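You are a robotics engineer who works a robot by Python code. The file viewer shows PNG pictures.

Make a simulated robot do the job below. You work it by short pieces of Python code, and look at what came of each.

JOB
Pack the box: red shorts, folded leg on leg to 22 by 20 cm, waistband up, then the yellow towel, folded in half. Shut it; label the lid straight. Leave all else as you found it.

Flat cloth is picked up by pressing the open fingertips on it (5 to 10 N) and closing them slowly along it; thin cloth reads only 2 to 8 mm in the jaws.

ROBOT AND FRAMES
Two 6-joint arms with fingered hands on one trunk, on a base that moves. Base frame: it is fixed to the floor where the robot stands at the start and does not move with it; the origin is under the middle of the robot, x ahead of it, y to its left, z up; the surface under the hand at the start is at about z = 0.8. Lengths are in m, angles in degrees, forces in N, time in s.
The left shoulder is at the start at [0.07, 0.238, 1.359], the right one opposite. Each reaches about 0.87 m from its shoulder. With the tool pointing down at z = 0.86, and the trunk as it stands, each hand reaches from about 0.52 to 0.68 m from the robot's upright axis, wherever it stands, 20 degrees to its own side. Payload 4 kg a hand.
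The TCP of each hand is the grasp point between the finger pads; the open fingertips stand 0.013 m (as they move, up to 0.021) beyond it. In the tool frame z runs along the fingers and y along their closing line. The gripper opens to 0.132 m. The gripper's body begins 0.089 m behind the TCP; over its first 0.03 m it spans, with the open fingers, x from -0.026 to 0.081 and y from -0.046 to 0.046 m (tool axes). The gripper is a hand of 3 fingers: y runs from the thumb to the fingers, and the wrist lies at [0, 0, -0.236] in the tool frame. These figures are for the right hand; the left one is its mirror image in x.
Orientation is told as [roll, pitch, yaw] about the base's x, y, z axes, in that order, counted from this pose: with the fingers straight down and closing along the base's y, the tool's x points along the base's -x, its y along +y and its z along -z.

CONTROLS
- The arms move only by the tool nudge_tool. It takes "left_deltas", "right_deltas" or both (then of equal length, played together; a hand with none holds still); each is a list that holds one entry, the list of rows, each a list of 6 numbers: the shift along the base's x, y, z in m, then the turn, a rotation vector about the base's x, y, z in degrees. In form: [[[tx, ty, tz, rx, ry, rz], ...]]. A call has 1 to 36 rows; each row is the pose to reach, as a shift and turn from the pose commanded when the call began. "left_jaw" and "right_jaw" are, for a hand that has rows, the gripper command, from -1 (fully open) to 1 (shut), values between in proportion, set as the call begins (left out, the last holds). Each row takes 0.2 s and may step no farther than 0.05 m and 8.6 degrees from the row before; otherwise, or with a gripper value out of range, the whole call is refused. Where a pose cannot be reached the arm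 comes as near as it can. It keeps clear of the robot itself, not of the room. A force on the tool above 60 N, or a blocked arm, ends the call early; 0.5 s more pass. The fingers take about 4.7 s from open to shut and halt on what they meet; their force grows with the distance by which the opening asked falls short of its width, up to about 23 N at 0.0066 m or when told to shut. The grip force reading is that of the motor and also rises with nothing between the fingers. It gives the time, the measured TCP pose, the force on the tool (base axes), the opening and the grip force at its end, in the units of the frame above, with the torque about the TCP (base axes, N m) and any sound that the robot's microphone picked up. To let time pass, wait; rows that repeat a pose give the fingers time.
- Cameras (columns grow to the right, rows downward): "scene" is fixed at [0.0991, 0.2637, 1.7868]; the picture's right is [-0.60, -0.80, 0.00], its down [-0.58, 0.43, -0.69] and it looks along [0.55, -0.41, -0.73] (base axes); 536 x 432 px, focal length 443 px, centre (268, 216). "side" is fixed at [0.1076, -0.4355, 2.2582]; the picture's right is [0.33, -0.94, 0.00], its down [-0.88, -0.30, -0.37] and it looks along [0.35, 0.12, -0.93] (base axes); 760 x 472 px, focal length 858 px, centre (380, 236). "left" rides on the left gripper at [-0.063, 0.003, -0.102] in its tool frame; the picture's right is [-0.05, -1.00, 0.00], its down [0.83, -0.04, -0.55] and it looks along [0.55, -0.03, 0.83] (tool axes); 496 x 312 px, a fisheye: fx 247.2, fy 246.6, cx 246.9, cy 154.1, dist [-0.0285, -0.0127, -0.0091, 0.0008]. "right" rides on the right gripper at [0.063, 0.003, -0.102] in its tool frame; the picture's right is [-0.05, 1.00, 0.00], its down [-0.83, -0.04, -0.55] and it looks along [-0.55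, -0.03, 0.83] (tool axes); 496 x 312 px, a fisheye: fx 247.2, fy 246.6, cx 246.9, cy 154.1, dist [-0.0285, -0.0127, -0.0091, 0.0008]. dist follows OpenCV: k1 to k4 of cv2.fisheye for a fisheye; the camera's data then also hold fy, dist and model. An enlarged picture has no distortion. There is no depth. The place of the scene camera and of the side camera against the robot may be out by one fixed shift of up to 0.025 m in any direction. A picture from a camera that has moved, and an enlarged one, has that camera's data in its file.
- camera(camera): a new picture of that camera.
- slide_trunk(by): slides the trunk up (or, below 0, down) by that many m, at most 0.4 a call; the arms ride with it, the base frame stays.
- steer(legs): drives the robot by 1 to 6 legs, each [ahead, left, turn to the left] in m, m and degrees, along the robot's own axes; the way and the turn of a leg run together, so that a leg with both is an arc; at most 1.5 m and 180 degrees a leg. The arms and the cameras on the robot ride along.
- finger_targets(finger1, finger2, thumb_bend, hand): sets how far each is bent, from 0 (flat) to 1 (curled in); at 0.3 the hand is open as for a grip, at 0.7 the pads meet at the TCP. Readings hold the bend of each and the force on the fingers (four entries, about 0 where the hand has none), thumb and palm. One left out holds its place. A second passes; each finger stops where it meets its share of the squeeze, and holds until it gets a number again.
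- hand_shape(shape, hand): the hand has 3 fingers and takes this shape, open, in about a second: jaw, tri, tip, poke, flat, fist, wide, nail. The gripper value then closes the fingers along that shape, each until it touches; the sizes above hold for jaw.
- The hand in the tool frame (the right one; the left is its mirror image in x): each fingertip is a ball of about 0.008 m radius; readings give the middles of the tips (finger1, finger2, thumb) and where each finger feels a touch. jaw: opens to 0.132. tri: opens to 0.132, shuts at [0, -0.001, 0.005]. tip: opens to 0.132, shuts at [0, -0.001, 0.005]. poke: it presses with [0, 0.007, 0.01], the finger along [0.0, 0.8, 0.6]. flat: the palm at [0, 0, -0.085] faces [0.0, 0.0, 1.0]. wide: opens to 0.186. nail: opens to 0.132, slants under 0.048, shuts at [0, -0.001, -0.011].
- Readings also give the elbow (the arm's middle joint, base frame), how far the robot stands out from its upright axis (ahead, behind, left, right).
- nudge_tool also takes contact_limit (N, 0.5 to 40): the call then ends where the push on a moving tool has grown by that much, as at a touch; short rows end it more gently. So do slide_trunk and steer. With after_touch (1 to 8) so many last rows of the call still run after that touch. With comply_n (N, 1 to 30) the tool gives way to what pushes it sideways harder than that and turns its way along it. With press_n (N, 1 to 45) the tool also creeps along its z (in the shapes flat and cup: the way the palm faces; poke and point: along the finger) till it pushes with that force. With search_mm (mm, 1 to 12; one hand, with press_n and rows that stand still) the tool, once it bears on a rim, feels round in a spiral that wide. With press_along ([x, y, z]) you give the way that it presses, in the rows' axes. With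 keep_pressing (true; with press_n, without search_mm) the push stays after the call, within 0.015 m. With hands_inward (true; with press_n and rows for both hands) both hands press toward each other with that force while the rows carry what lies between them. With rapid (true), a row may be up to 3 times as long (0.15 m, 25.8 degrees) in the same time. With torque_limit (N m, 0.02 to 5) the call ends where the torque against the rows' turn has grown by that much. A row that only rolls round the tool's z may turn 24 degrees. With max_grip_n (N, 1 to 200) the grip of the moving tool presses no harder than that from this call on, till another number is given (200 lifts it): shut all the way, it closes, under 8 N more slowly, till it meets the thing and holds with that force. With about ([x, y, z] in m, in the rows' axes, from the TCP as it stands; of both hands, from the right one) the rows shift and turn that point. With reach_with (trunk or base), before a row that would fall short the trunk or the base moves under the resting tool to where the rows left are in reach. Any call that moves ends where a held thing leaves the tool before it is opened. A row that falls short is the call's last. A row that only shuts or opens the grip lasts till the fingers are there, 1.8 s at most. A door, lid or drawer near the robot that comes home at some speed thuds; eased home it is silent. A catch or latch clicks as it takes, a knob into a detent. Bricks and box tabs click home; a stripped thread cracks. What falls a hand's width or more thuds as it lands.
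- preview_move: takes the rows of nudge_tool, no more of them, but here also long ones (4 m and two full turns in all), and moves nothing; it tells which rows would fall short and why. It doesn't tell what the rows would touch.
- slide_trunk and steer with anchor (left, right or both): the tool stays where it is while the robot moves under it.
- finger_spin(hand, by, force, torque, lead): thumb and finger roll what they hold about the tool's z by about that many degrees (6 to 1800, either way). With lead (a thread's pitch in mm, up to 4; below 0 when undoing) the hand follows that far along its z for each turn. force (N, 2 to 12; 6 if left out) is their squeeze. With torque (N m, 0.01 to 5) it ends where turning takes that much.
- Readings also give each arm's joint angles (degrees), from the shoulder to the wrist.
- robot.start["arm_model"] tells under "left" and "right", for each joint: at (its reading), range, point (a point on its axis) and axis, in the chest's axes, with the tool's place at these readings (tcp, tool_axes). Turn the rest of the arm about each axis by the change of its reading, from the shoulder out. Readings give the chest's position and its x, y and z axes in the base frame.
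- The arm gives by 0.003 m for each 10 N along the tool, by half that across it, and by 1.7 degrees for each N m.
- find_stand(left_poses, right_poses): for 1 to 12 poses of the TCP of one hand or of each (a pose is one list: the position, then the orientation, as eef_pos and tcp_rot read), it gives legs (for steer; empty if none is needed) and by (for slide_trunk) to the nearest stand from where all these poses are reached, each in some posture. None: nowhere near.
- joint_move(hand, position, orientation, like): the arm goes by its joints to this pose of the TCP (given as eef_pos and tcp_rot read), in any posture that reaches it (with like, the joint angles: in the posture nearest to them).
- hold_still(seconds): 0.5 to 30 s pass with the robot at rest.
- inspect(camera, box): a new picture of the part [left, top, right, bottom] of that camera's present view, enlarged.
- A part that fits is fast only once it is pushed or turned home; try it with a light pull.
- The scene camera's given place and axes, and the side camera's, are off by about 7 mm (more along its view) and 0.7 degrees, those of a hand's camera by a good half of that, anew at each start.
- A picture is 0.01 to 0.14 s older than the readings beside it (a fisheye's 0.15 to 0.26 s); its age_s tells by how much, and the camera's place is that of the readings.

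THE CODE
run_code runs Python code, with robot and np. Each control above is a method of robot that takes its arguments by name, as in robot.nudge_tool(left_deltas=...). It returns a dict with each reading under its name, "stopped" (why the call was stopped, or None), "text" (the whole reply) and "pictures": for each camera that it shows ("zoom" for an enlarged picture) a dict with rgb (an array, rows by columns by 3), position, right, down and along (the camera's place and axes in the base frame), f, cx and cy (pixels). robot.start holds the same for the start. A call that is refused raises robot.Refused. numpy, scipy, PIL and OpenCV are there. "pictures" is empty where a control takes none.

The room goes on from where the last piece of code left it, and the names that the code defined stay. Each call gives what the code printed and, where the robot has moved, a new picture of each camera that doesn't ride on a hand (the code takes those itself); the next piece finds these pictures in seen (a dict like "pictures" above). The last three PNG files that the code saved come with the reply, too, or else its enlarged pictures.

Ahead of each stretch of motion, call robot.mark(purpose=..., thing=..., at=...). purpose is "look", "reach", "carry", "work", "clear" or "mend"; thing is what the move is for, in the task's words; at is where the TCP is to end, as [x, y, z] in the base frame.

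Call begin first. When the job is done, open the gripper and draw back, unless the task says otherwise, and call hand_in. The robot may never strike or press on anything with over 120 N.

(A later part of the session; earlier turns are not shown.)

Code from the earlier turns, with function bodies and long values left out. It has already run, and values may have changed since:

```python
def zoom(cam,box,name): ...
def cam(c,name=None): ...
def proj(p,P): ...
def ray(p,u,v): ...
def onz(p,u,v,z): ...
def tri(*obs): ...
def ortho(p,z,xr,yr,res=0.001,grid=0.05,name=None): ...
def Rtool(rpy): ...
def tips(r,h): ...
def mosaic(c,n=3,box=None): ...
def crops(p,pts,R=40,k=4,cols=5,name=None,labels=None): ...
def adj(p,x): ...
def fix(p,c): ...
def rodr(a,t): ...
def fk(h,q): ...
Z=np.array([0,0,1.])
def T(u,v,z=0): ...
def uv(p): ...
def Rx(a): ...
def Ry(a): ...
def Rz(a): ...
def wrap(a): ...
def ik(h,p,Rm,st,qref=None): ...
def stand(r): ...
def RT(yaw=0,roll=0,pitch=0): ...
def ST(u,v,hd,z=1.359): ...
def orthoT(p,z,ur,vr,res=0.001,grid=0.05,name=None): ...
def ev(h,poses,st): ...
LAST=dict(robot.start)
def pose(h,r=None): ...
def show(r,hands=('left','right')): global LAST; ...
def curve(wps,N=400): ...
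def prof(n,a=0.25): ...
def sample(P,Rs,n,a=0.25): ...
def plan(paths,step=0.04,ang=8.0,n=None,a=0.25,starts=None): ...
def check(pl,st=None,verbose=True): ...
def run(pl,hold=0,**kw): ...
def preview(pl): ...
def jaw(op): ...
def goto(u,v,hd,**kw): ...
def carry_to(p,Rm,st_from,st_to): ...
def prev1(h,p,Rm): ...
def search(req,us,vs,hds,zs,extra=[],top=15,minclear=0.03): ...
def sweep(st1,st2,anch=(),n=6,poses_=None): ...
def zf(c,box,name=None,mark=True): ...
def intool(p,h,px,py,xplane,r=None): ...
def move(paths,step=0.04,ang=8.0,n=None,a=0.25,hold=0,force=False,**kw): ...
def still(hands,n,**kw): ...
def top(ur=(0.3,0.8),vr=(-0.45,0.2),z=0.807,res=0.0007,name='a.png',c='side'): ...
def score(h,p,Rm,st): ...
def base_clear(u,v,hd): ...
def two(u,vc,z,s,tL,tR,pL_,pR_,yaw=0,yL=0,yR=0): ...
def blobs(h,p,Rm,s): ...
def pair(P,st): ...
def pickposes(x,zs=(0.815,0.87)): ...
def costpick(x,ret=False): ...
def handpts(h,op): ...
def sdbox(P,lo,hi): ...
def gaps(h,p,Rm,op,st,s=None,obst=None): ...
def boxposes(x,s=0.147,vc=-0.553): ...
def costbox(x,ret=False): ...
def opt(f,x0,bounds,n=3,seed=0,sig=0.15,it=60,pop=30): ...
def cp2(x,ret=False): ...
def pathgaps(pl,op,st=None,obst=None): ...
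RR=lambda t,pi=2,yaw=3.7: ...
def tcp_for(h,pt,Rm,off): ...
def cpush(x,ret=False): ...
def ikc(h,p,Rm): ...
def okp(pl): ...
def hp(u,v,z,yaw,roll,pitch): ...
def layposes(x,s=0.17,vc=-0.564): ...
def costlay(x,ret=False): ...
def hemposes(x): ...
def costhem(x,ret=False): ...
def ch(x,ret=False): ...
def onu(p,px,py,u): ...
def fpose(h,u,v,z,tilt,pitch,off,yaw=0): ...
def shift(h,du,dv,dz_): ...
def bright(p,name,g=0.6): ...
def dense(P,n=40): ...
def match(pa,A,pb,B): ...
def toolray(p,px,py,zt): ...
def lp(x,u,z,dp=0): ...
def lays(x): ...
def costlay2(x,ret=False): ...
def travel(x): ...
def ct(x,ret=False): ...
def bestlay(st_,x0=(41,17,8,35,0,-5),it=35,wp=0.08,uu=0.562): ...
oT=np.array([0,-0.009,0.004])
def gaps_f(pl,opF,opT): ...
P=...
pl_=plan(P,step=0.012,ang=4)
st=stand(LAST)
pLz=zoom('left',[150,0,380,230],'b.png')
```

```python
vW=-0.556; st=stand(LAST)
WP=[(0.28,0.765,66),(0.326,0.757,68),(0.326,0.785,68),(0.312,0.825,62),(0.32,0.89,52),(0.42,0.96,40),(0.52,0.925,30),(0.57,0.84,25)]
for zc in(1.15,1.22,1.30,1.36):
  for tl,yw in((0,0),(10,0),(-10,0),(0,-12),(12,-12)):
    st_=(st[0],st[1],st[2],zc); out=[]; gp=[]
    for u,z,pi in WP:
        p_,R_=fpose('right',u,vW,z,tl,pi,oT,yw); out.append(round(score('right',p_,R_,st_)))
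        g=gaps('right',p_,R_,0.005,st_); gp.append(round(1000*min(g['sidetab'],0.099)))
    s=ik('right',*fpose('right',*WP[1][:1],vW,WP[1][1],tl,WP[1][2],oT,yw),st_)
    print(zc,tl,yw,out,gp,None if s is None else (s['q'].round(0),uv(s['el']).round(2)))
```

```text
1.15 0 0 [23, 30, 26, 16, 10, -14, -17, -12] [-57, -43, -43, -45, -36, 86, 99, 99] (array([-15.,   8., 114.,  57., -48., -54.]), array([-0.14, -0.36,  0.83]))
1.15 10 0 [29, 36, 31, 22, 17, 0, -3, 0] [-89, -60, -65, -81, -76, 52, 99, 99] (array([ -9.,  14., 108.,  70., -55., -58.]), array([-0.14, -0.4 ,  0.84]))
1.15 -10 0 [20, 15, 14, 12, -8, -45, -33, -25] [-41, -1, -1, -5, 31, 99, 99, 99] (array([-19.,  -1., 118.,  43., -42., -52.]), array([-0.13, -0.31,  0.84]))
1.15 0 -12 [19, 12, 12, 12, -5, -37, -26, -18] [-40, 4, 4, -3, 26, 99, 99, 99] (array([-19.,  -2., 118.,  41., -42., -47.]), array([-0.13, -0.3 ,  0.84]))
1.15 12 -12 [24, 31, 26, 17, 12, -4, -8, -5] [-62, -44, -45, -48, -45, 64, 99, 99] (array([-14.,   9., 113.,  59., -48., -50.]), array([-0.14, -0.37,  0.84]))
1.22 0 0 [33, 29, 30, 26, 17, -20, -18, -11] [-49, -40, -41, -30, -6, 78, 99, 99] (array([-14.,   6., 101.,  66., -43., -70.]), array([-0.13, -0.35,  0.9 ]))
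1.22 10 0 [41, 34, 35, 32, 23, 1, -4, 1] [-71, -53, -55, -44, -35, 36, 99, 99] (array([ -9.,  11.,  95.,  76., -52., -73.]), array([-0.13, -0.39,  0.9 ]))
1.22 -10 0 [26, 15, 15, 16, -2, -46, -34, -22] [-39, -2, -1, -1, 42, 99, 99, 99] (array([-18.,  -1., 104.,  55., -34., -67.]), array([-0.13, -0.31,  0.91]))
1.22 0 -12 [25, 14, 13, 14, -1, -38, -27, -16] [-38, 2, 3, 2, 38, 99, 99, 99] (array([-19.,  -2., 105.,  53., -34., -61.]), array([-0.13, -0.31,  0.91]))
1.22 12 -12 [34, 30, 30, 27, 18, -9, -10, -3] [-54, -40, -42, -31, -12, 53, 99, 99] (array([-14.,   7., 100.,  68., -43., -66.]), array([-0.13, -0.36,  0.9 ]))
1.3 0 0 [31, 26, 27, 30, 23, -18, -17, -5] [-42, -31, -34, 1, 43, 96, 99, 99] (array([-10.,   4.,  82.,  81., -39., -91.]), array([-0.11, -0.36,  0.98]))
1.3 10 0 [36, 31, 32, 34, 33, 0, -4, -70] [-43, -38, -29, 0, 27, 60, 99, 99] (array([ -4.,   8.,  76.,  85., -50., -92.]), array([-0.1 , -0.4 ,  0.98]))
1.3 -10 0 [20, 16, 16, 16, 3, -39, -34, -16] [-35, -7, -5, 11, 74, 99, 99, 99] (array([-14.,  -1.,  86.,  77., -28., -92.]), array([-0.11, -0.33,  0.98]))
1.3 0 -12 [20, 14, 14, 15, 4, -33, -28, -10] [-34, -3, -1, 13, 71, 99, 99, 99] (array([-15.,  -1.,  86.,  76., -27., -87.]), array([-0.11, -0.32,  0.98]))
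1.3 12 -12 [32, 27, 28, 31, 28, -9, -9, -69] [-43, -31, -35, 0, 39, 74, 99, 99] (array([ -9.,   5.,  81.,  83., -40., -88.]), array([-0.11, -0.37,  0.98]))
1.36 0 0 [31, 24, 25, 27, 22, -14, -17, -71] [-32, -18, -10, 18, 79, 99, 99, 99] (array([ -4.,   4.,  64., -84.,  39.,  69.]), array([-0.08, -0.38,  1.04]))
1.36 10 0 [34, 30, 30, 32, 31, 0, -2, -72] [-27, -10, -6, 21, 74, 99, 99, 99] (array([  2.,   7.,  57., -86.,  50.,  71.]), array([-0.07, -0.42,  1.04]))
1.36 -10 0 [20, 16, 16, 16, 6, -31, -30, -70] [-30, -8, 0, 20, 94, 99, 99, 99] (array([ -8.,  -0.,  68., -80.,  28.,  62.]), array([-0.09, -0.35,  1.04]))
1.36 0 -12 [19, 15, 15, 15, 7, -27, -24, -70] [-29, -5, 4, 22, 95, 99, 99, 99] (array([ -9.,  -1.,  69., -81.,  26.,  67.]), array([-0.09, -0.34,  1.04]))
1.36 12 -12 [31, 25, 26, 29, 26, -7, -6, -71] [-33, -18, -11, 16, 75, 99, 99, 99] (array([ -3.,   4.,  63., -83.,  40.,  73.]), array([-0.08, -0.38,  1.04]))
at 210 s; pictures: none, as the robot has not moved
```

```python
def flipposes(h,tl,yw,dp=0):
    return [fpose(h,u,vW,z,tl,pi+(dp*max(0,i-3)/4),oT,yw) for i,(u,z,pi) in enumerate(WP)]
def cflip(x,h,ret=False):
    sc=[];gp=[]
    for i,(p_,R_) in enumerate(flipposes(h,x[5],x[6],x[7])):
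        st_=ST(*x[:3],x[3] if i<5 else x[4])
        for s_ in ([st_] if i!=4 else [st_,ST(*x[:3],x[4])]):
            sc.append(score(h,p_,R_,s_)); g=gaps(h,p_,R_,0.005,s_); gp.append(600*min(g['sidetab']-0.01,g['rwall'],g['lid'],g['flaps'],g['lw'],g['rw'],0.1))
    sc=np.array(sc);gp=np.array(gp)
    if ret: return sc.round(),gp.round(),base_clear(*x[:3])
    return np.sqrt((np.maximum(0,9-np.r_[sc,gp])**2).sum())+max(0,0.04-base_clear(*x[:3]))*2000+0.001*x[5]**2+0.01*x[6]**2+0.03*x[7]+3*abs(x[3]-x[4])+5*np.hypot(x[0]-0.028,x[1]+0.136)
Bf=[(-0.3,0.15),(-0.25,0.05),(-70,0),(1.05,1.5),(1.05,1.5),(-45,30),(-15,15),(-25,15)]
for x0 in([0.03,-0.12,-25,1.3,1.25,-10,0,0],[0.08,-0.12,-30,1.25,1.25,-15,0,0]):
    c,x=opt(lambda x:cflip(x,'right'),x0,Bf,it=40,pop=24,sig=0.08); print(round(c,2),x.round(3).tolist(),*cflip(x,'right',True))
```

```text
0.27 [0.028, -0.145, -0.208, 1.468, 1.455, -27.151, -2.759, -20.74] [24. 12. 28. 25. 24. 23. 28. 32. 14.] [10. 35. 30. 32. 60. 60. 60. 42.  9.] 0.09477871806186289
0.23 [0.042, -0.143, -1.076, 1.468, 1.464, -27.489, -1.802, -21.656] [23. 12. 29. 25. 23. 22. 28. 32. 14.] [10. 34. 29. 32. 60. 60. 60. 42.  9.] 0.09771126597885849
at 210 s; pictures: none, as the robot has not moved
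```

```python
for hd in(-22,-14,-6):
    f=lambda y:cflip(np.r_[y[0],y[1],hd,y[2],y[2],y[3],y[4],y[5]],'right')+2*y[2]
    c,y=opt(f,[0.03,-0.14,1.38,-18,0,-10],[(-0.15,0.12),(-0.22,0.0),(1.1,1.5),(-45,30),(-15,15),(-25,15)],it=30,pop=20,sig=0.08)
    x=np.r_[y[0],y[1],hd,y[2],y[2],y[3],y[4],y[5]]; print(hd,round(c,2),y.round(3).tolist(),*cflip(x,'right',True))
```

```text
-22 3.63 [0.107, -0.025, 1.311, -31.054, -1.353, -21.784] [12. 10.  9. 14. 15. 15. 17. 18. 19.] [11. 26. 25. 26. 60. 60. 38. 42.  9.] 0.11781167735354942
-14 3.28 [0.036, -0.101, 1.338, -31.759, -1.55, -20.32] [17. 16. 15. 16. 17. 17. 21.  9. 18.] [ 9. 19. 19. 25. 57. 57. 46. 43. 10.] 0.1334657781723334
-6 3.19 [0.027, -0.135, 1.397, -32.761, -0.481, -22.883] [28. 26. 26. 21. 25. 25. 24. 18. 18.] [10. 21. 23. 29. 60. 60. 60. 42.  9.] 0.1050606510083701
at 210 s; pictures: none, as the robot has not moved
```

```python
st=stand(LAST); S3=(0.028,-0.125,-10); zc3=1.37; st3=ST(*S3,zc3)
x=np.r_[S3,zc3,zc3,-31,0,-21]; print(*cflip(x,'right',True))
P={'left':[hp(0.545,-0.465,0.925,-8,-38,8),hp(0.45,-0.32,0.97,-35,-15,0)]}
pl_=plan(P,step=0.03,ang=7); print(check(pl_),okp(pl_)); gaps_f(pl_,0.10,0.002); pathgaps(pl_,0.06)
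stU=(st[0],st[1],st[2],zc3); dzt=zc3-st[3]
Pup={'left':(P['left'][-1][0]+Z*dzt,P['left'][-1][1]),'right':(pose('right')[0]+Z*dzt,pose('right')[1])}
sweep(stU,st3,anch=('right',),poses_=Pup)
```

```text
[21. 21. 18. 16. 22. 22. 22. 13. 20.] [ 4. 14. 16. 23. 60. 60. 49. 43. 10.] 0.11266431088347664
 plan left rows 12 margin -39 maxdq 7 v range -0.33 -0.15 bad [4, 5, 6, 7, 8, 9, 10, 11] qend [  38.  -13.  120.   10. -154.   23.] elbow [ 0.35 -0.19  0.92]
PREVIEW left hand would fall short: row 6, 7, 8, 9, 10, 11, 12 (row 6: joint 5 at its end (1 is at the shoulder); short by 0.025 m and 5.0 degrees; the last pose is in reach with the trunk moved by 0.25 m; with reach_with the robot looks for a place from which the rows are in reach)
left fingertips at the last pose, as now bent (base frame): [[0.521, -0.32
False False
  left {'lid': 0.007, 'flaps': 0.004}
  gaps left {'lw': 0.039, 'lid': 0.012, 'flaps': 0.009, 'table': 0.023}
0.0 gap 0.03 | l tcp [ 0.45 -0.32  1.19] mg -39 el [ 0.35 -0.19  1.14] | r tcp [ 0.54 -0.63  1.11] mg 14 el [ 0.18 -0.51  1.24] q [ 60.  -9.  48.  22. -92. -25.]
0.2 gap 0.05 | l tcp [ 0.47 -0.27  1.19] mg -39 el [ 0.36 -0.16  1.14] | r tcp [ 0.54 -0.63  1.11] mg 18 el [ 0.18 -0.52  1.21] q [ 54.  -1.  60.  26. -97. -22.]
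0.4 gap 0.07 | l tcp [ 0.48 -0.22  1.19] mg -39 el [ 0.36 -0.12  1.14] | r tcp [ 0.54 -0.63  1.11] mg 15 el [ 0.18 -0.53  1.18] q [  49.    7.   69.   31. -100.  -18.]
0.6 gap 0.09 | l tcp [ 0.49 -0.17  1.19] mg -39 el [ 0.35 -0.08  1.14] | r tcp [ 0.54 -0.63  1.11] mg 14 el [ 0.18 -0.55  1.17] q [  44.   17.   77.   39. -101.  -13.]
0.8 gap 0.10 | l tcp [ 0.49 -0.12  1.19] mg -39 el [ 0.35 -0.04  1.14] | r tcp [ 0.54 -0.63  1.11] mg 16 el [ 0.17 -0.58  1.17] q [ 37.  29.  84.  49. -99.  -7.]
1.0 gap 0.11 | l tcp [ 0.49 -0.07  1.19] mg -39 el [ 0.34 -0.01  1.14] | r tcp [ 0.54 -0.63  1.11] mg 22 el [ 0.15 -0.61  1.18] q [ 29.  43.  89.  61. -93.  -1.]
at 210 s; pictures: scene, side
```

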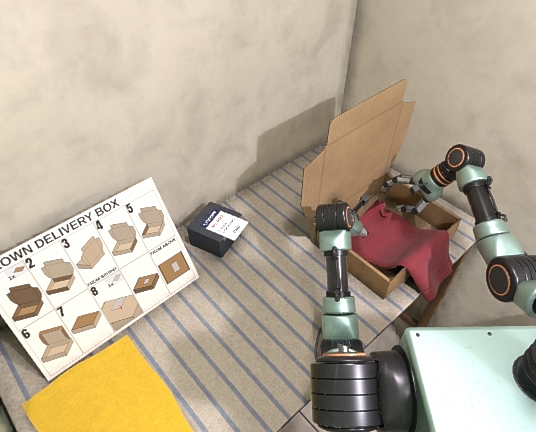

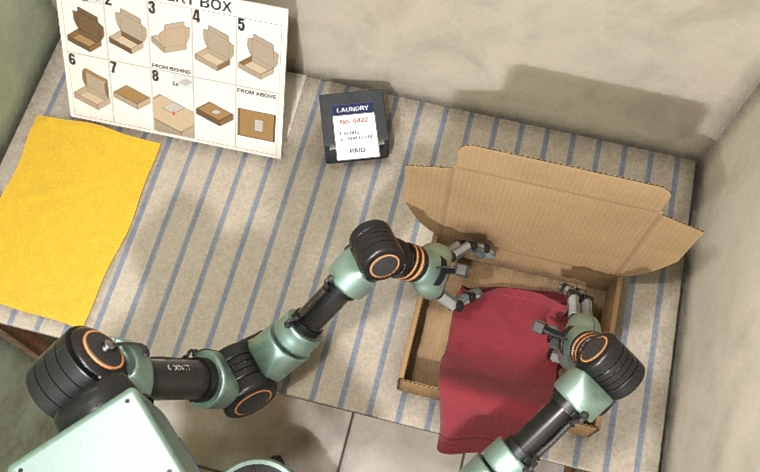

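```python
S3=(0.035,-0.118,-10); st3=ST(*S3,zc3)
x=np.r_[S3,zc3,zc3,-31,0,-21]; print(*cflip(x,'right',True))
starts={h:(pose(h)[0]+Z*dzt,pose(h)[1]) for h in('left','right')}
P={'left':[hp(0.53,-0.42,1.06,-15,-32,8),hp(0.45,-0.30,0.98,-35,-12,3)],'right':[hp(0.44,-0.615,1.0,0,8,40)]}
pl_=plan(P,step=0.035,ang=8,starts=starts); print(check(pl_,stU)); pathgaps(pl_,0.08,stU)
sweep(stU,st3,anch=('right',),poses_={h:P[h][-1] for h in P})
for t in np.linspace(0,1,5):
    s_=tuple(np.array(stU)*(1-t)+np.array(st3)*t); print({k:round(v,3) for k,v in gaps('right',*P['right'][-1],0.08,s_).items() if v<0.08},{k:round(v,3) for k,v in gaps('left',*carry_to(*P['left'][-1],s_,stU),0.08,s_).items() if v<0.08})
```

```text
[21. 21. 19. 16. 21. 21. 21. 15. 21.] [ 4. 15. 16. 23. 60. 60. 48. 43. 10.] 0.12110136259714462
 plan left rows 10 margin -5 maxdq 6 v range -0.32 -0.09 bad [6, 7, 8, 9] qend [   6.  -12.  118.    0. -120.    6.] elbow [ 0.24 -0.09  1.06]
 plan right rows 10 margin 13 maxdq 7 v range -0.68 -0.45 bad [] qend [ 24.  -3.  87.  28. -85. -39.] elbow [ 0.06 -0.45  1.09]
False
  gaps left {'lid': 0.011, 'flaps': 0.012}
  gaps right {}
0.0 gap 0.03 | l tcp [ 0.45 -0.3   0.98] mg -5 el [ 0.24 -0.09  1.06] | r tcp [ 0.44 -0.62  1.  ] mg 15 el [ 0.06 -0.45  1.09] q [ 24.  -3.  87.  28. -85. -39.]
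0.2 gap 0.06 | l tcp [ 0.47 -0.25  0.98] mg -5 el [ 0.24 -0.06  1.06] | r tcp [ 0.44 -0.62  1.  ] mg 30 el [ 0.04 -0.48  1.08] q [ 20.   7.  93.  35. -84. -32.]
0.4 gap 0.08 | l tcp [ 0.48 -0.2   0.98] mg -5 el [ 0.23 -0.04  1.06] | r tcp [ 0.44 -0.62  1.  ] mg 35 el [ 0.02 -0.51  1.08] q [ 14.  19.  99.  43. -80. -25.]
0.6 gap 0.10 | l tcp [ 0.48 -0.15  0.98] mg -5 el [ 0.22 -0.01  1.06] | r tcp [ 0.44 -0.62  1.  ] mg 40 el [-0.   -0.55  1.11] q [  7.  33. 104.  52. -71. -18.]
0.8 gap 0.11 | l tcp [ 0.49 -0.1   0.98] mg -5 el [0.21 0.01 1.06] | r tcp [ 0.44 -0.62  1.  ] mg 36 el [-0.03 -0.61  1.17] q [ -5.  51. 108.  62. -57.  -8.]
1.0 gap 0.12 | l tcp [ 0.48 -0.04  0.98] mg -5 el [0.2  0.03 1.06] | r tcp [ 0.44 -0.62  1.  ] NONE
{'front': 0.079} {}
{'front': 0.079} {}
{'front': 0.079} {}
{'front': 0.079} {}
{'front': 0.079} {}
at 210 s; pictures: none, as the robot has not moved
```

```python
P={'left':[hp(0.53,-0.42,1.05,-15,-32,12),hp(0.46,-0.29,0.96,-35,-12,14)],'right':[hp(0.47,-0.625,0.99,-3,3,28)]}
pl_=plan(P,step=0.035,ang=8,starts=starts); print(check(pl_,stU)); pathgaps(pl_,0.08,stU)
sweep(stU,st3,anch=('right',),poses_={h:P[h][-1] for h in P})
```

```text
plan left rows 11 margin -0 maxdq 5 v range -0.32 -0.05 bad [9, 10] qend [  -3.  -10.  124.    1. -106.    3.] elbow [ 0.21 -0.05  1.05]
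 plan right rows 11 margin 7 maxdq 4 v range -0.68 -0.45 bad [] qend [ 33. -10.  75.   9. -87. -33.] elbow [ 0.11 -0.45  1.12]
False
  gaps left {'lid': 0.011, 'flaps': 0.011}
  gaps right {}
0.0 gap 0.03 | l tcp [ 0.46 -0.29  0.96] mg -0 el [ 0.21 -0.05  1.05] | r tcp [ 0.47 -0.62  0.99] mg 7 el [ 0.11 -0.45  1.12] q [ 33. -10.  75.   9. -87. -33.]
0.2 gap 0.06 | l tcp [ 0.48 -0.24  0.96] mg -0 el [ 0.2  -0.03  1.05] | r tcp [ 0.47 -0.62  0.99] mg 19 el [ 0.11 -0.46  1.11] q [ 29.  -2.  83.  15. -90. -29.]
0.4 gap 0.08 | l tcp [ 0.49 -0.19  0.96] mg -0 el [ 0.19 -0.01  1.05] | r tcp [ 0.47 -0.62  0.99] mg 25 el [ 0.1  -0.49  1.09] q [ 25.   8.  90.  22. -90. -23.]
0.6 gap 0.10 | l tcp [ 0.49 -0.14  0.96] mg -0 el [0.18 0.01 1.05] | r tcp [ 0.47 -0.62  0.99] mg 27 el [ 0.08 -0.52  1.09] q [ 19.  20.  96.  31. -88. -16.]
0.8 gap 0.11 | l tcp [ 0.49 -0.08  0.96] mg -0 el [0.16 0.03 1.05] | r tcp [ 0.47 -0.62  0.99] mg 33 el [ 0.06 -0.56  1.11] q [ 11.  34. 101.  42. -82.  -7.]
1.0 gap 0.12 | l tcp [ 0.49 -0.03  0.96] mg -0 el [0.15 0.05 1.05] | r tcp [ 0.47 -0.62  0.99] mg 39 el [ 0.04 -0.62  1.17] q [ -1.  52. 105.  53. -70.   4.]
at 210 s; pictures: none, as the robot has not moved
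```

```python
P['left']=[hp(0.535,-0.42,1.05,-15,-32,10),hp(0.49,-0.30,0.96,-35,-12,9)]
pl_=plan(P,step=0.035,ang=8,starts=starts); assert check(pl_,stU)
robot.mark(purpose='reach',thing='waistband of the red shorts',at=T(0.33,vW,0.77).tolist())
show(robot.slide_trunk(by=float(dzt)))
pl_=plan(P,step=0.035,ang=8); assert check(pl_) and okp(pl_)
run(pl_)
goto(*S3,anchor='right')
cam('right','a.png'); pS=zf('scene',[395,240,475,325],'b.png'); pD=zf('side',[420,380,570,472],'c.png')
```

```text
plan left rows 10 margin 5 maxdq 5 v range -0.32 -0.06 bad [] qend [   6.   -4.  115.    7. -110.    8.] elbow [ 0.27 -0.06  1.06]
 plan right rows 10 margin 7 maxdq 5 v range -0.68 -0.45 bad [] qend [ 33. -10.  75.   9. -87. -33.] elbow [ 0.11 -0.45  1.12]
t=212.7 stopped=None base [ 0.0288 -0.1365  1.3697] hd -40.6
  left uvz [ 0.5778 -0.4896  1.0983] yaw,roll,pitch [-89.8 -43.7 -13.1] F [-0.4  0.3  0.2] open 0.0536 grip 0.0 ff [0.0, 0.1, 0.1, 0.0, 0.0, 0.1] q [27.1, -9.3, 0.0, 99.8, 15.5, -88.2, 42.0]
  right uvz [ 0.5417 -0.6307  1.1047] yaw,roll,pitch [-97.8  13.4 -28. ] F [-0.2  0.3 -0.2] open 0.0543 grip 0.1 ff [0.0, 0.0, 0.0, 0.0, 0.0, 0.0] q [59.9, -9.0, 0.0, 48.7, 21.9, -92.3, -25.1]
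 plan left rows 10 margin 5 maxdq 5 v range -0.32 -0.06 bad [] qend [   6.   -4.  115.    7. -110.    8.] elbow [ 0.27 -0.06  1.05]
 plan right rows 10 margin 7 maxdq 5 v range -0.68 -0.45 bad [] qend [ 33. -10.  76.   9. -88. -33.] elbow [ 0.11 -0.45  1.12]
t=215.2 stopped=None base [ 0.0279 -0.1352  1.3697] hd -40.6
  left uvz [ 0.4894 -0.2996  0.9609] yaw,roll,pitch [-126.3  -15.3    0.1] F [-0.  -0.1  0.4] open 0.0536 grip 0.0 ff [0.0, 0.1, 0.0, 0.0, 0.0, 0.1] q [5.6, -3.7, 0.0, 115.3, 8.5, -110.5, 8.1]
  right uvz [ 0.4697 -0.6248  0.9905] yaw,roll,pitch [-92.5   1.4 -28.3] F [-0.3  0.1  0. ] open 0.0543 grip 0.1 ff [0.0, 0.1, 0.0, 0.0, 0.1, 0.0] q [33.1, -10.6, 0.0, 76.3, 8.8, -87.5, -33.2]
   left joints allow a turn about the tool's z of: [180.0, -160.0] | right joints allow a turn about the tool's z of: [200.0, -130.0]
t=220.1 stopped=None base [ 0.0342 -0.1193  1.3697] hd -9.9
  left uvz [ 0.5157 -0.0244  0.9612] yaw,roll,pitch [-94.6 -13.1  -7.9] F [-0.1  0.2  0.3] open 0.0536 grip 0.1 ff [0.1, 0.0, 0.1, 0.0, 0.0, 0.0] q [5.7, -3.7, 0.0, 115.1, 8.5, -110.5, 8.2]
  right uvz [ 0.4721 -0.6234  0.9912] yaw,roll,pitch [-92.    1.8 -28.5] F [-0.2  0.   0.1] open 0.0543 grip 0.1 ff [0.0, 0.0, 0.0, 0.0, 0.0, 0.0] q [-1.0, 52.1, 0.0, 105.3, 53.6, -69.7, 3.7]
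at 220 s; pictures: scene, side, a.png, b.png, c.png
```

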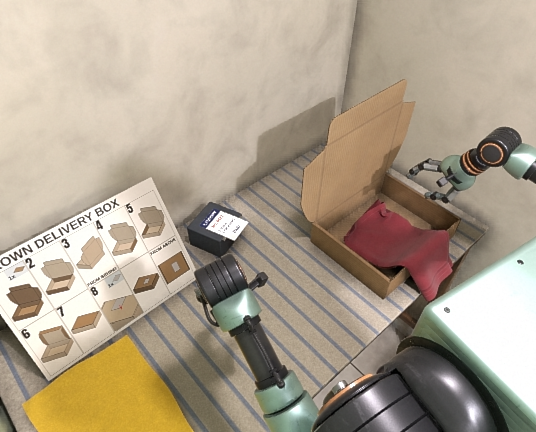

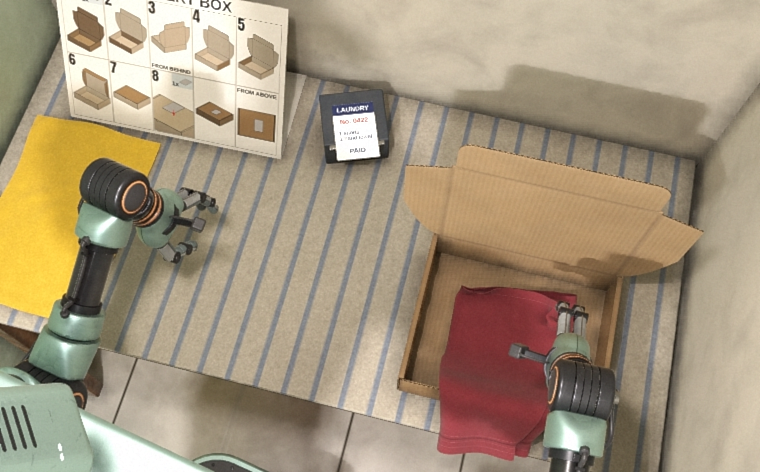

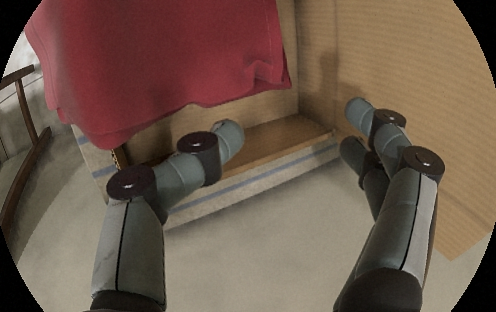

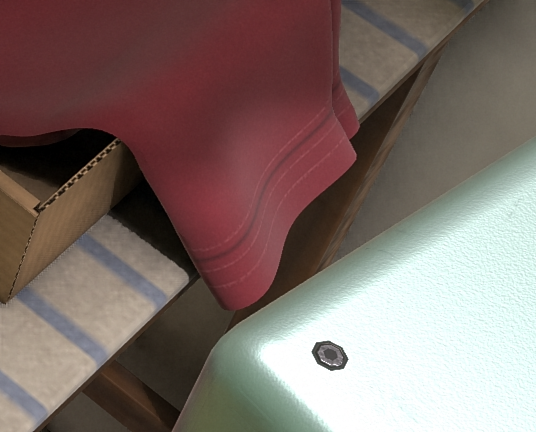

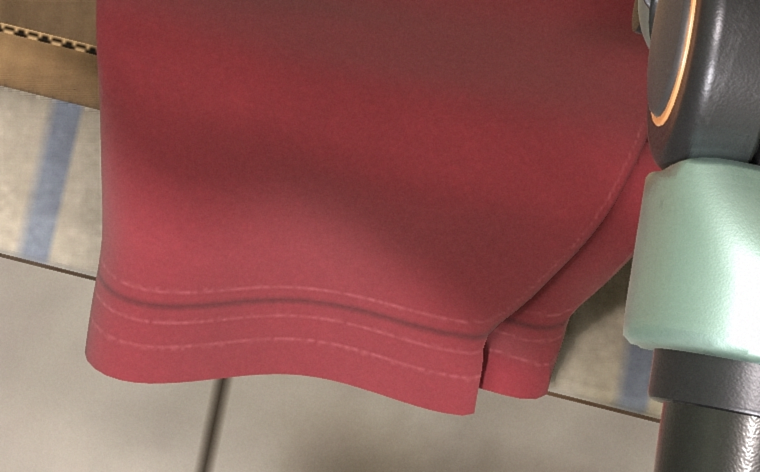

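```python
for nm,o in dict(upR=((pS,355,157),(pD,474,413)),lowR=((pS,358,130),(pD,547,396)),seamR=((pS,331,108),(pD,485,340)),left=((pS,228,308),(pD,88,362)),mid=((pS,288,228),(pD,290,374))).items():
    X,e=tri(*o); print(nm,uv(X).round(4),np.round(e,4))
st=stand(LAST); vW=-0.55; tW=-32
P={'right':[fpose('right',0.36,-0.59,0.94,-14,45,oT),fpose('right',0.29,-0.558,0.84,-28,60,oT),fpose('right',0.285,vW,0.772,tW,65,oT)]}
pl_=plan(P,step=0.03,ang=7); print(check(pl_),okp(pl_)); pathgaps(pl_,0.06); gaps_f(pl_,0.10,0.002)
p,r,_=pl_['right']; F=np.array(LAST['right_fingertips'])
for k in(2,0,1): print(k,[uv(p[i]+r[i].as_matrix()@F[k])[[0,2]].round(3).tolist() for i in range(len(p))])
print([np.round(ik('right',p[i],r[i].as_matrix(),st)['q']).tolist() for i in range(len(p))])
```

```text
upR [ 0.3255 -0.612   0.8053] [0.0004 0.0004]
lowR [ 0.3369 -0.635   0.7989] [0.0005 0.0005]
seamR [ 0.3457 -0.6082  0.8309] [0.0015 0.0015]
left [ 0.3149 -0.4868  0.7958] [0.0028 0.0028]
mid [ 0.3248 -0.5521  0.7968] [0.0006 0.0006]
 plan right rows 16 margin 17 maxdq 22 v range -0.67 -0.38 bad [] qend [ -37.    7.   86. -119.  -28.  126.] elbow [-0.11 -0.38  1.1 ]
True True
  gaps right {'table': 0.02, 'sidetab': 0.024}
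  right {'table': 0.026}
2 [[0.463, 0.983], [0.453, 0.981], [0.437, 0.977], [0.415, 0.969], [0.392, 0.959], [0.371, 0.947], [0.353, 0.934], [0.334, 0.917], [0.316, 0.896], [0.302, 0.873], [0.292, 0.85], [0.288, 0.826], [0.286, 0.803], [0.285, 0.786], [0.285, 0.776], [0.285, 0.772]]
0 [[0.523, 1.015], [0.512, 1.014], [0.495, 1.012], [0.471, 1.007], [0.446, 1.0], [0.423, 0.991], [0.402, 0.98], [0.382, 0.965], [0.362, 0.947], [0.345, 0.926], [0.333, 0.904], [0.327, 0.882], [0.323, 0.86], [0.321, 0.844], [0.32, 0.834], [0.32, 0.83]]
1 [[0.522, 1.015], [0.511, 1.015], [0.493, 1.014], [0.469, 1.01], [0.443, 1.004], [0.419, 0.995], [0.397, 0.986], [0.375, 0.971], [0.354, 0.953], [0.336, 0.932], [0.323, 0.911], [0.316, 0.888], [0.312, 0.866], [0.309, 0.85], [0.308, 0.84], [0.308, 0.836]]
[[-2.0, 53.0, 106.0, 53.0, -69.0, 5.0], [-7.0, 56.0, 109.0, 52.0, -64.0, 9.0], [-15.0, 62.0, 114.0, 49.0, -56.0, 17.0], [-26.0, 70.0, 120.0, 38.0, -46.0, 33.0], [-38.0, 76.0, 124.0, 18.0, -41.0, 55.0], [-43.0, 71.0, 126.0, 2.0, -42.0, 62.0], [-45.0, 60.0, 127.0, -9.0, -43.0, 60.0], [-47.0, 48.0, 126.0, -20.0, -40.0, 58.0], [-48.0, 36.0, 122.0, -32.0, -35.0, 59.0], [-48.0, 26.0, 117.0, -47.0, -29.0, 65.0], [-46.0, 18.0, 110.0, -68.0, -25.0, 79.0], [-44.0, 13.0, 103.0, -87.0, -24.0, 96.0], [-41.0, 10.0, 96.0, 77.0, 25.0, -70.0], [-39.0, 9.0, 90.0, 67.0, 26.0, -61.0], [-37.0, 8.0, 87.0, 62.0, 28.0, -55.0], [-37.0, 7.0, 86.0, 61.0, 28.0, -54.0]]
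at 220 s; pictures: scene, side
```

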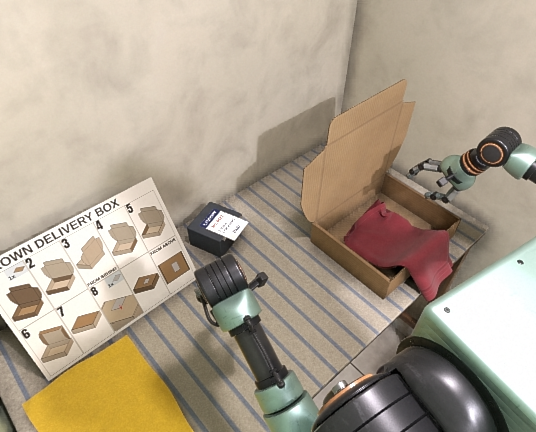

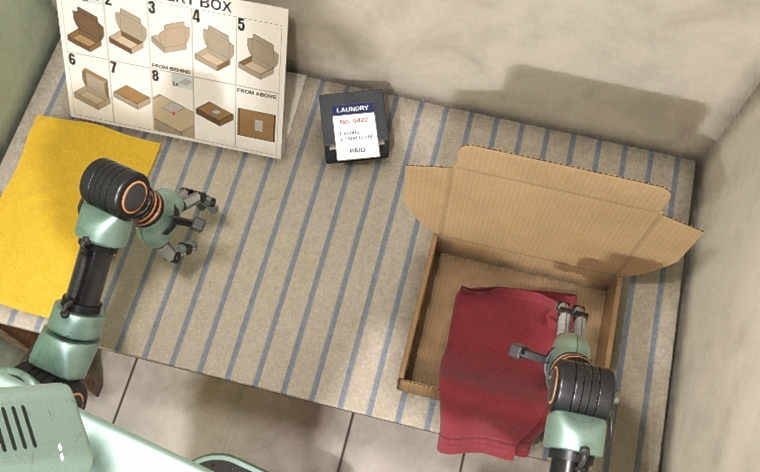

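```python
vW=-0.535
P={'right':[fpose('right',0.36,-0.585,0.94,-14,45,oT),fpose('right',0.292,-0.545,0.84,-28,60,oT),fpose('right',0.292,vW,0.772,tW,66,oT)]}
pl_=plan(P,step=0.027,ang=7); assert check(pl_) and okp(pl_); pathgaps(pl_,0.06)
run(pl_)
show(robot.finger_targets(finger1=0.05,finger2=0.05,thumb_bend=0.70,hand='right'),('right',))
print(LAST['right_fingertips'],uv(tips(LAST,'right')).round(3))
cam('right','a.png'); pRz=zoom('right',[150,40,370,260],'b.png'); bright(pRz,'b.png',0.7)
```

```text
plan right rows 18 margin 17 maxdq 20 v range -0.66 -0.36 bad [] qend [ -36.    5.   85. -123.  -29.  128.] elbow [-0.1  -0.36  1.09]
  gaps right {'table': 0.015, 'sidetab': 0.036}
t=224.8 stopped=None base [ 0.0329 -0.1187  1.3697] hd -10.0
  right uvz [ 0.2933 -0.5327  0.7813] yaw,roll,pitch [-90.2 -32.  -66. ] F [-0.3 -0.6  0. ] open 0.0543 grip 0.0 ff [0.1, 0.0, 0.1, 0.1, 0.0, 0.0] q [-35.6, 5.1, 0.0, 84.5, -123.4, -29.1, 128.2]
   right joints allow a turn about the tool's z of: [40.0, -300.0]
t=226.0 stopped=None base [ 0.0329 -0.1188  1.3697] hd -10.0
  right uvz [ 0.2933 -0.5324  0.7815] yaw,roll,pitch [-90.1 -31.9 -66. ] F [-0.2 -0.4  0.2] open 0.0846 grip 0.0 ff [0.0, 0.0, 0.0, 0.0, 0.0, 0.0] q [-35.7, 5.0, 0.0, 84.6, -123.4, -29.0, 128.2]
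[[0.0113, 0.0902, -0.0043], [-0.0115, 0.0875, -0.003], [-0.0005, -0.0088, 0.0044]] [[ 0.332 -0.521  0.863]
 [ 0.321 -0.541  0.865]
 [ 0.293 -0.535  0.772]]
b.png (496, 496, 3) {'position': array([ 0.282 , -0.4022,  0.806 ]), 'right': array([ 0.3826, -0.0127,  0.9239]), 'down': array([-0.8111, -0.4836,  0.3292]), 'along': array([ 0.4426, -0.8752, -0.1952]), 'f': 459.4, 'cx': 213.2, 'cy': 259.0, 'age_s': 0.225}
at 226 s; pictures: scene, side, a.png, b.png
```

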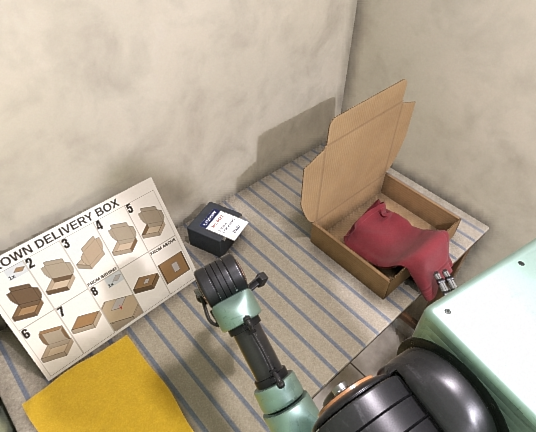

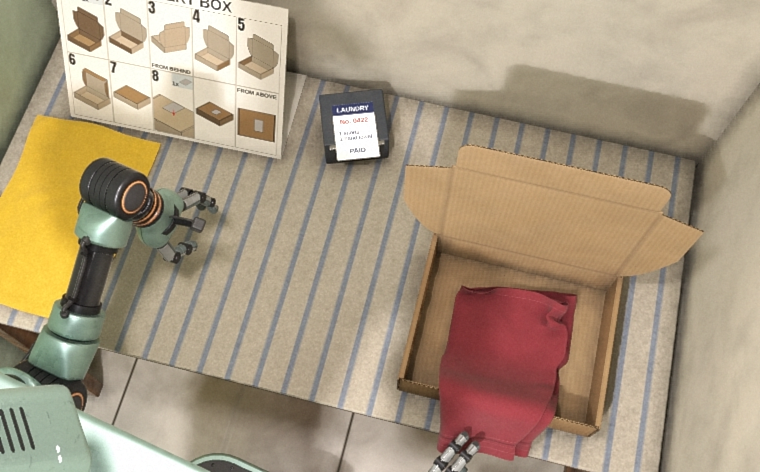

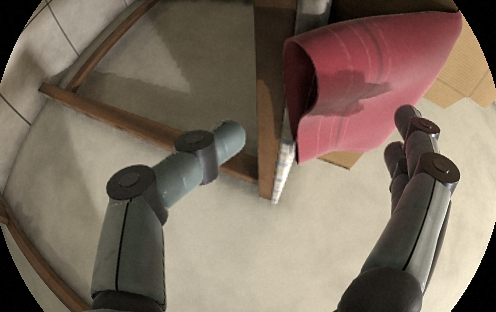

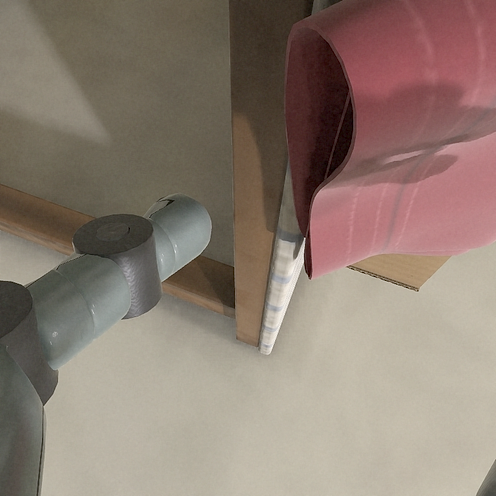

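```python
for px in((295,28),(286,90),(288,150),(298,215),(309,276)):
    print(px,[onu(pRz,*px,u).tolist() for u in(0.318,0.325,0.332)])
print('upper',[[onu(pRz,*px,u).tolist() for u in(0.305,0.315,0.325)] for px in((340,60),(354,130),(312,195))])
print('table',[onu(pRz,*px,0.337).tolist() for px in((230,60),(233,200),(312,8),(279,235),(304,237))])
p2=zoom('right',[265,20,345,170],'a.png'); bright(p2,'a.png',0.55)
```

```text
(295, 28) [[0.318, -0.485, 0.7895], [0.325, -0.4908, 0.7879], [0.332, -0.4966, 0.7863]]
(286, 90) [[0.318, -0.5002, 0.7894], [0.325, -0.5075, 0.7878], [0.332, -0.5147, 0.7862]]
(288, 150) [[0.318, -0.5194, 0.7919], [0.325, -0.5286, 0.7905], [0.332, -0.5377, 0.7892]]
(298, 215) [[0.318, -0.5481, 0.7981], [0.325, -0.5601, 0.7974], [0.332, -0.572, 0.7966]]
(309, 276) [[0.318, -0.5888, 0.8077], [0.325, -0.6047, 0.8079], [0.332, -0.6206, 0.808]]
upper [[[0.305, -0.4778, 0.8002], [0.315, -0.4867, 0.7992], [0.325, -0.4956, 0.7982]], [[0.305, -0.4917, 0.8056], [0.315, -0.5029, 0.8056], [0.325, -0.5142, 0.8055]], [[0.305, -0.5156, 0.8016], [0.315, -0.5309, 0.8008], [0.325, -0.5462, 0.8001]]]
table [[0.337, -0.5148, 0.7689], [0.337, -0.5851, 0.7693], [0.337, -0.4949, 0.7884], [0.337, -0.6013, 0.7903], [0.337, -0.5959, 0.8006]]
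a.png (496, 496, 3) {'position': array([ 0.282 , -0.4022,  0.806 ]), 'right': array([ 0.3826, -0.0127,  0.9239]), 'down': array([-0.8111, -0.4836,  0.3292]), 'along': array([ 0.4426, -0.8752, -0.1952]), 'f': 680.6, 'cx': 58.9, 'cy': 449.1, 'age_s': 0.225}
at 226 s; pictures: a.png
```

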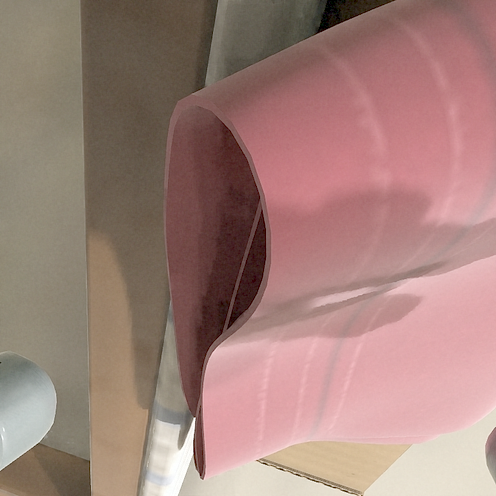

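```python
P={'right':[fpose('right',0.318,-0.508,0.768,tW,68,oT),fpose('right',0.3282,-0.503,0.776,tW,68,oT),fpose('right',0.3275,-0.503,0.787,tW,68,oT),fpose('right',0.322,-0.504,0.799,tW,68,oT),fpose('right',0.324,-0.507,0.811,tW,67,oT)]}
pl_=plan(P,step=0.009,ang=4); assert check(pl_) and okp(pl_); gaps_f(pl_,0.132,0.002)
p,r,_=pl_['right']; print([uv(p[i]+r[i].as_matrix()@oT).round(4).tolist() for i in range(len(p))])
run(pl_,contact_limit=6)
print(uv(tips(LAST,'right')).round(4))
pRz=zoom('right',[150,40,370,260],'b.png'); bright(pRz,'b.png',0.7); zf('scene',[395,240,475,325],'a.png')
```

```text
plan right rows 14 margin 16 maxdq 3 v range -0.41 -0.33 bad [] qend [ -37.    0.   94. -115.  -25.  113.] elbow [-0.11 -0.34  1.09]
  right {'front': 0.018, 'table': 0.0}
[[0.2935, -0.5333, 0.7715], [0.2959, -0.53, 0.7706], [0.2999, -0.5248, 0.7694], [0.3054, -0.5186, 0.7685], [0.3112, -0.5131, 0.7681], [0.3171, -0.5086, 0.768], [0.3244, -0.5046, 0.7708], [0.3282, -0.503, 0.7772], [0.3276, -0.503, 0.7858], [0.3243, -0.5033, 0.7934], [0.322, -0.5043, 0.8007], [0.3225, -0.5056, 0.8064], [0.3235, -0.5066, 0.8098], [0.324, -0.507, 0.811]]
t=230.1 stopped=None base [ 0.033  -0.1186  1.3697] hd -10.0
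  right uvz [ 0.324  -0.5046  0.82  ] yaw,roll,pitch [-89.9 -32.  -67. ] F [-0.5 -0.5  0. ] open 0.0906 grip 0.1 ff [0.1, 0.0, 0.0, 0.0, 0.1, 0.0] q [-36.8, 0.1, 0.0, 93.9, -115.9, -25.6, 114.1]
   right joints allow a turn about the tool's z of: [60.0, -280.0]
[[ 0.3607 -0.4882  0.9116]
 [ 0.3491 -0.5095  0.9161]
 [ 0.3226 -0.5054  0.814 ]]
b.png (496, 496, 3) {'position': array([ 0.31  , -0.3717,  0.8434]), 'right': array([ 0.3685, -0.0097,  0.9296]), 'down': array([-0.816 , -0.4826,  0.3184]), 'along': array([ 0.4455, -0.8758, -0.1857]), 'f': 459.4, 'cx': 213.2, 'cy': 259.0, 'age_s': 0.22}
at 230 s; pictures: scene, side, b.png, a.png
```

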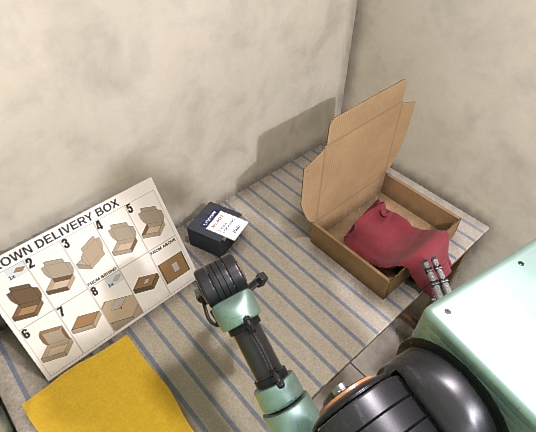

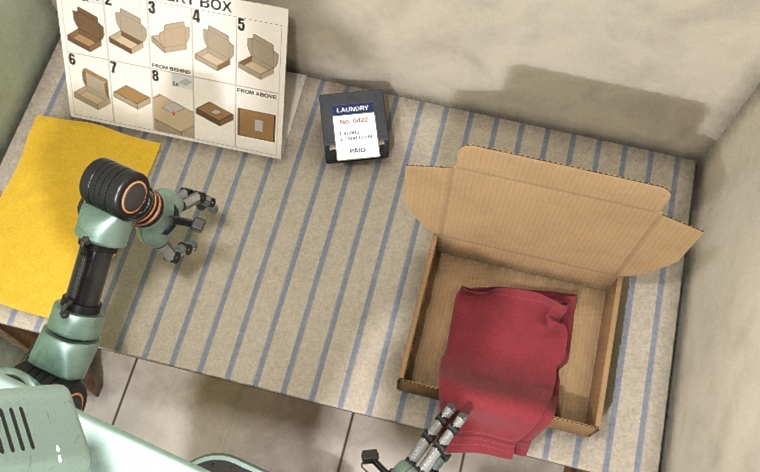

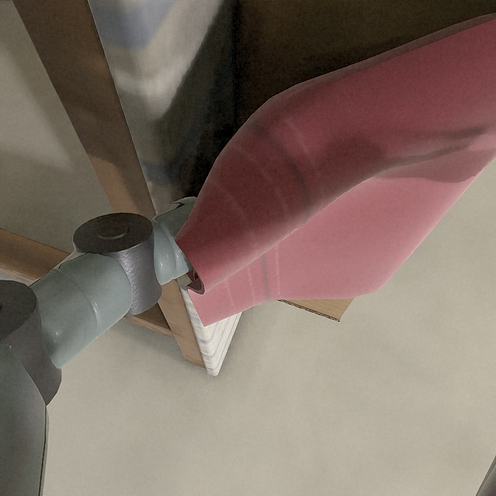

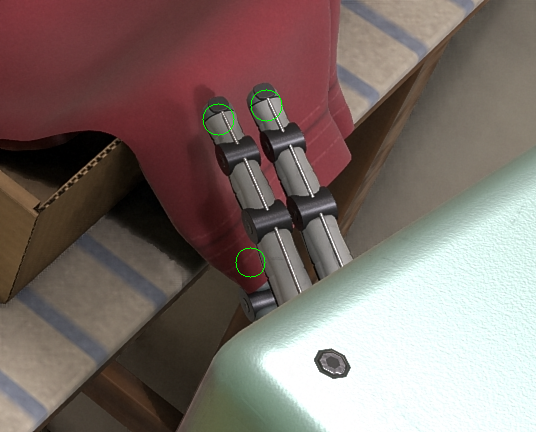

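```python
P={'right':[fpose('right',0.329,-0.522,0.817,tW,66,oT),fpose('right',0.333,-0.556,0.821,tW,64,oT)]}
pl_=plan(P,step=0.009,ang=4); assert check(pl_) and okp(pl_); gaps_f(pl_,0.132,0.002); pathgaps(pl_,0.01)
run(pl_)
print(uv(tips(LAST,'right')).round(4))
pRz=zoom('right',[150,40,370,260],'b.png'); bright(pRz,'b.png',0.7); zf('scene',[395,240,475,325],'a.png');  zf('side',[420,380,570,472],'c.png')
```

```text
plan right rows 8 margin 17 maxdq 4 v range -0.43 -0.34 bad [] qend [-35.   9.  97. -91. -24.  96.] elbow [-0.11 -0.38  1.09]
  right {'front': 0.013, 'table': 0.008}
  gaps right {'front': 0.035, 'table': 0.007}
t=232.1 stopped=None base [ 0.0331 -0.1189  1.3697] hd -10.0
  right uvz [ 0.3348 -0.5545  0.8312] yaw,roll,pitch [-89.7 -31.9 -64.4] F [-0.8 -0.1  0.3] open 0.0906 grip 0.1 ff [0.0, 0.0, 0.1, 0.0, 0.1, 0.0] q [-35.6, 8.8, 0.0, 97.2, -92.4, -24.4, 97.2]
   right joints allow a turn about the tool's z of: [70.0, -270.0]
[[ 0.3759 -0.5379  0.9209]
 [ 0.3645 -0.5593  0.9261]
 [ 0.3333 -0.5553  0.8253]]
b.png (496, 496, 3) {'position': array([ 0.3258, -0.4205,  0.8568]), 'right': array([ 0.4118, -0.0037,  0.9112]), 'down': array([-0.7982, -0.4839,  0.3588]), 'along': array([ 0.4396, -0.8751, -0.2022]), 'f': 459.4, 'cx': 213.2, 'cy': 259.0, 'age_s': 0.229}
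at 232 s; pictures: scene, side, b.png, a.png, c.png
```

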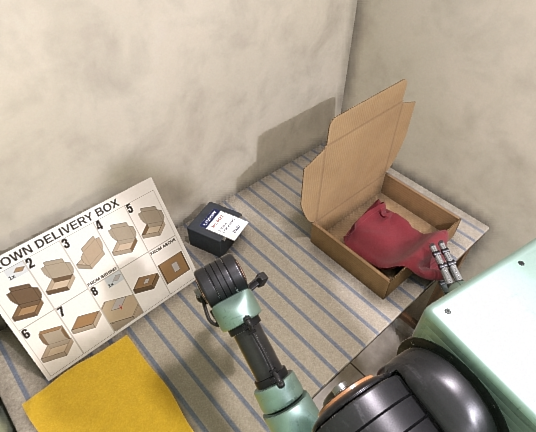

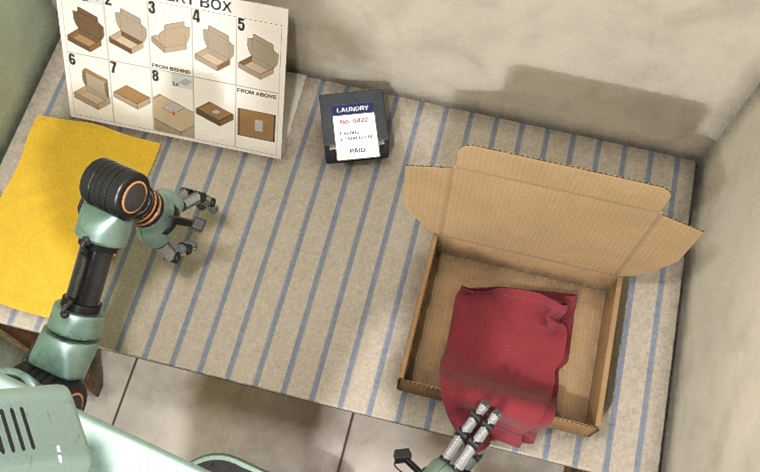

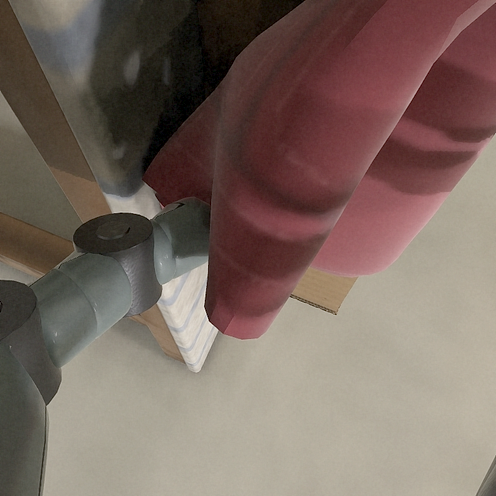

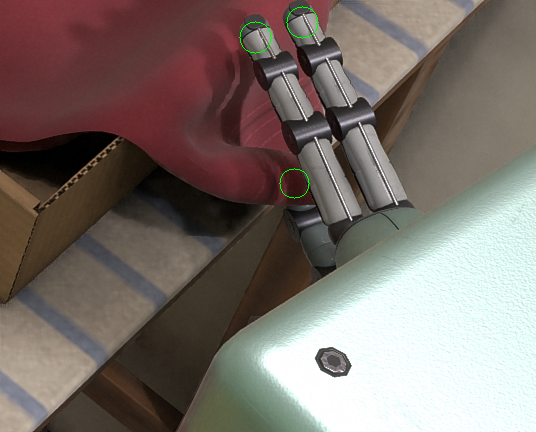

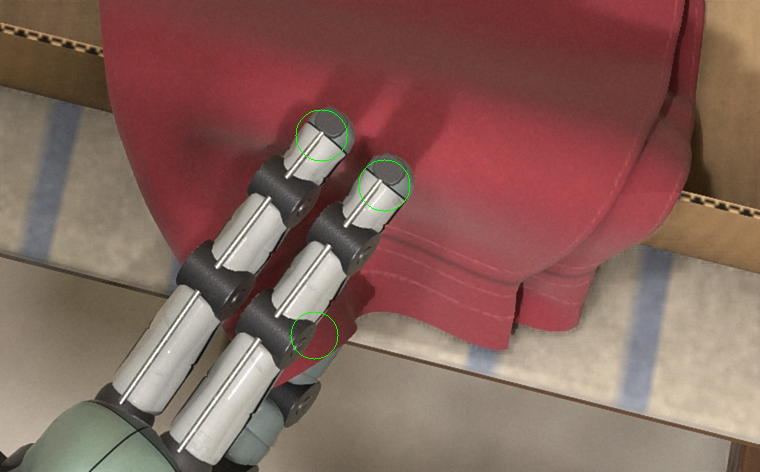

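```python
robot.mark(purpose='mend',thing='waistband of the red shorts',at=T(0.336,-0.513,0.835).tolist())
P={'right':[fpose('right',0.334,-0.514,0.826,tW,64,oT)]}
pl_=plan(P,step=0.012,ang=4); assert check(pl_) and okp(pl_); gaps_f(pl_,0.132,0.002)
run(pl_)
print(uv(tips(LAST,'right')).round(4))
pRz=zoom('right',[150,40,370,260],'b.png'); bright(pRz,'b.png',0.7); zf('scene',[395,240,475,325],'a.png');  zf('side',[420,380,570,472],'c.png')
```

```text
plan right rows 5 margin 19 maxdq 2 v range -0.42 -0.34 bad [] qend [-37.   1. 100. -97. -23.  94.] elbow [-0.11 -0.34  1.09]
  right {'front': 0.013, 'table': 0.012}
t=233.5 stopped=None base [ 0.033  -0.1185  1.3697] hd -10.0
  right uvz [ 0.3344 -0.5115  0.8354] yaw,roll,pitch [-90.4 -32.3 -63.5] F [-0.6 -0.6  0.1] open 0.0906 grip 0.1 ff [0.0, 0.1, 0.0, 0.0, 0.0, 0.1] q [-37.1, 0.7, 0.0, 99.8, -96.5, -23.6, 93.4]
   right joints allow a turn about the tool's z of: [80.0, -260.0]
[[ 0.3763 -0.496   0.9249]
 [ 0.3648 -0.5172  0.93  ]
 [ 0.3327 -0.5123  0.8295]]
b.png (496, 496, 3) {'position': array([ 0.323 , -0.3777,  0.8618]), 'right': array([ 0.4191, -0.0131,  0.9079]), 'down': array([-0.8003, -0.4776,  0.3625]), 'along': array([ 0.4289, -0.8785, -0.2106]), 'f': 459.4, 'cx': 213.2, 'cy': 259.0, 'age_s': 0.219}
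at 234 s; pictures: scene, side, b.png, a.png, c.png
```

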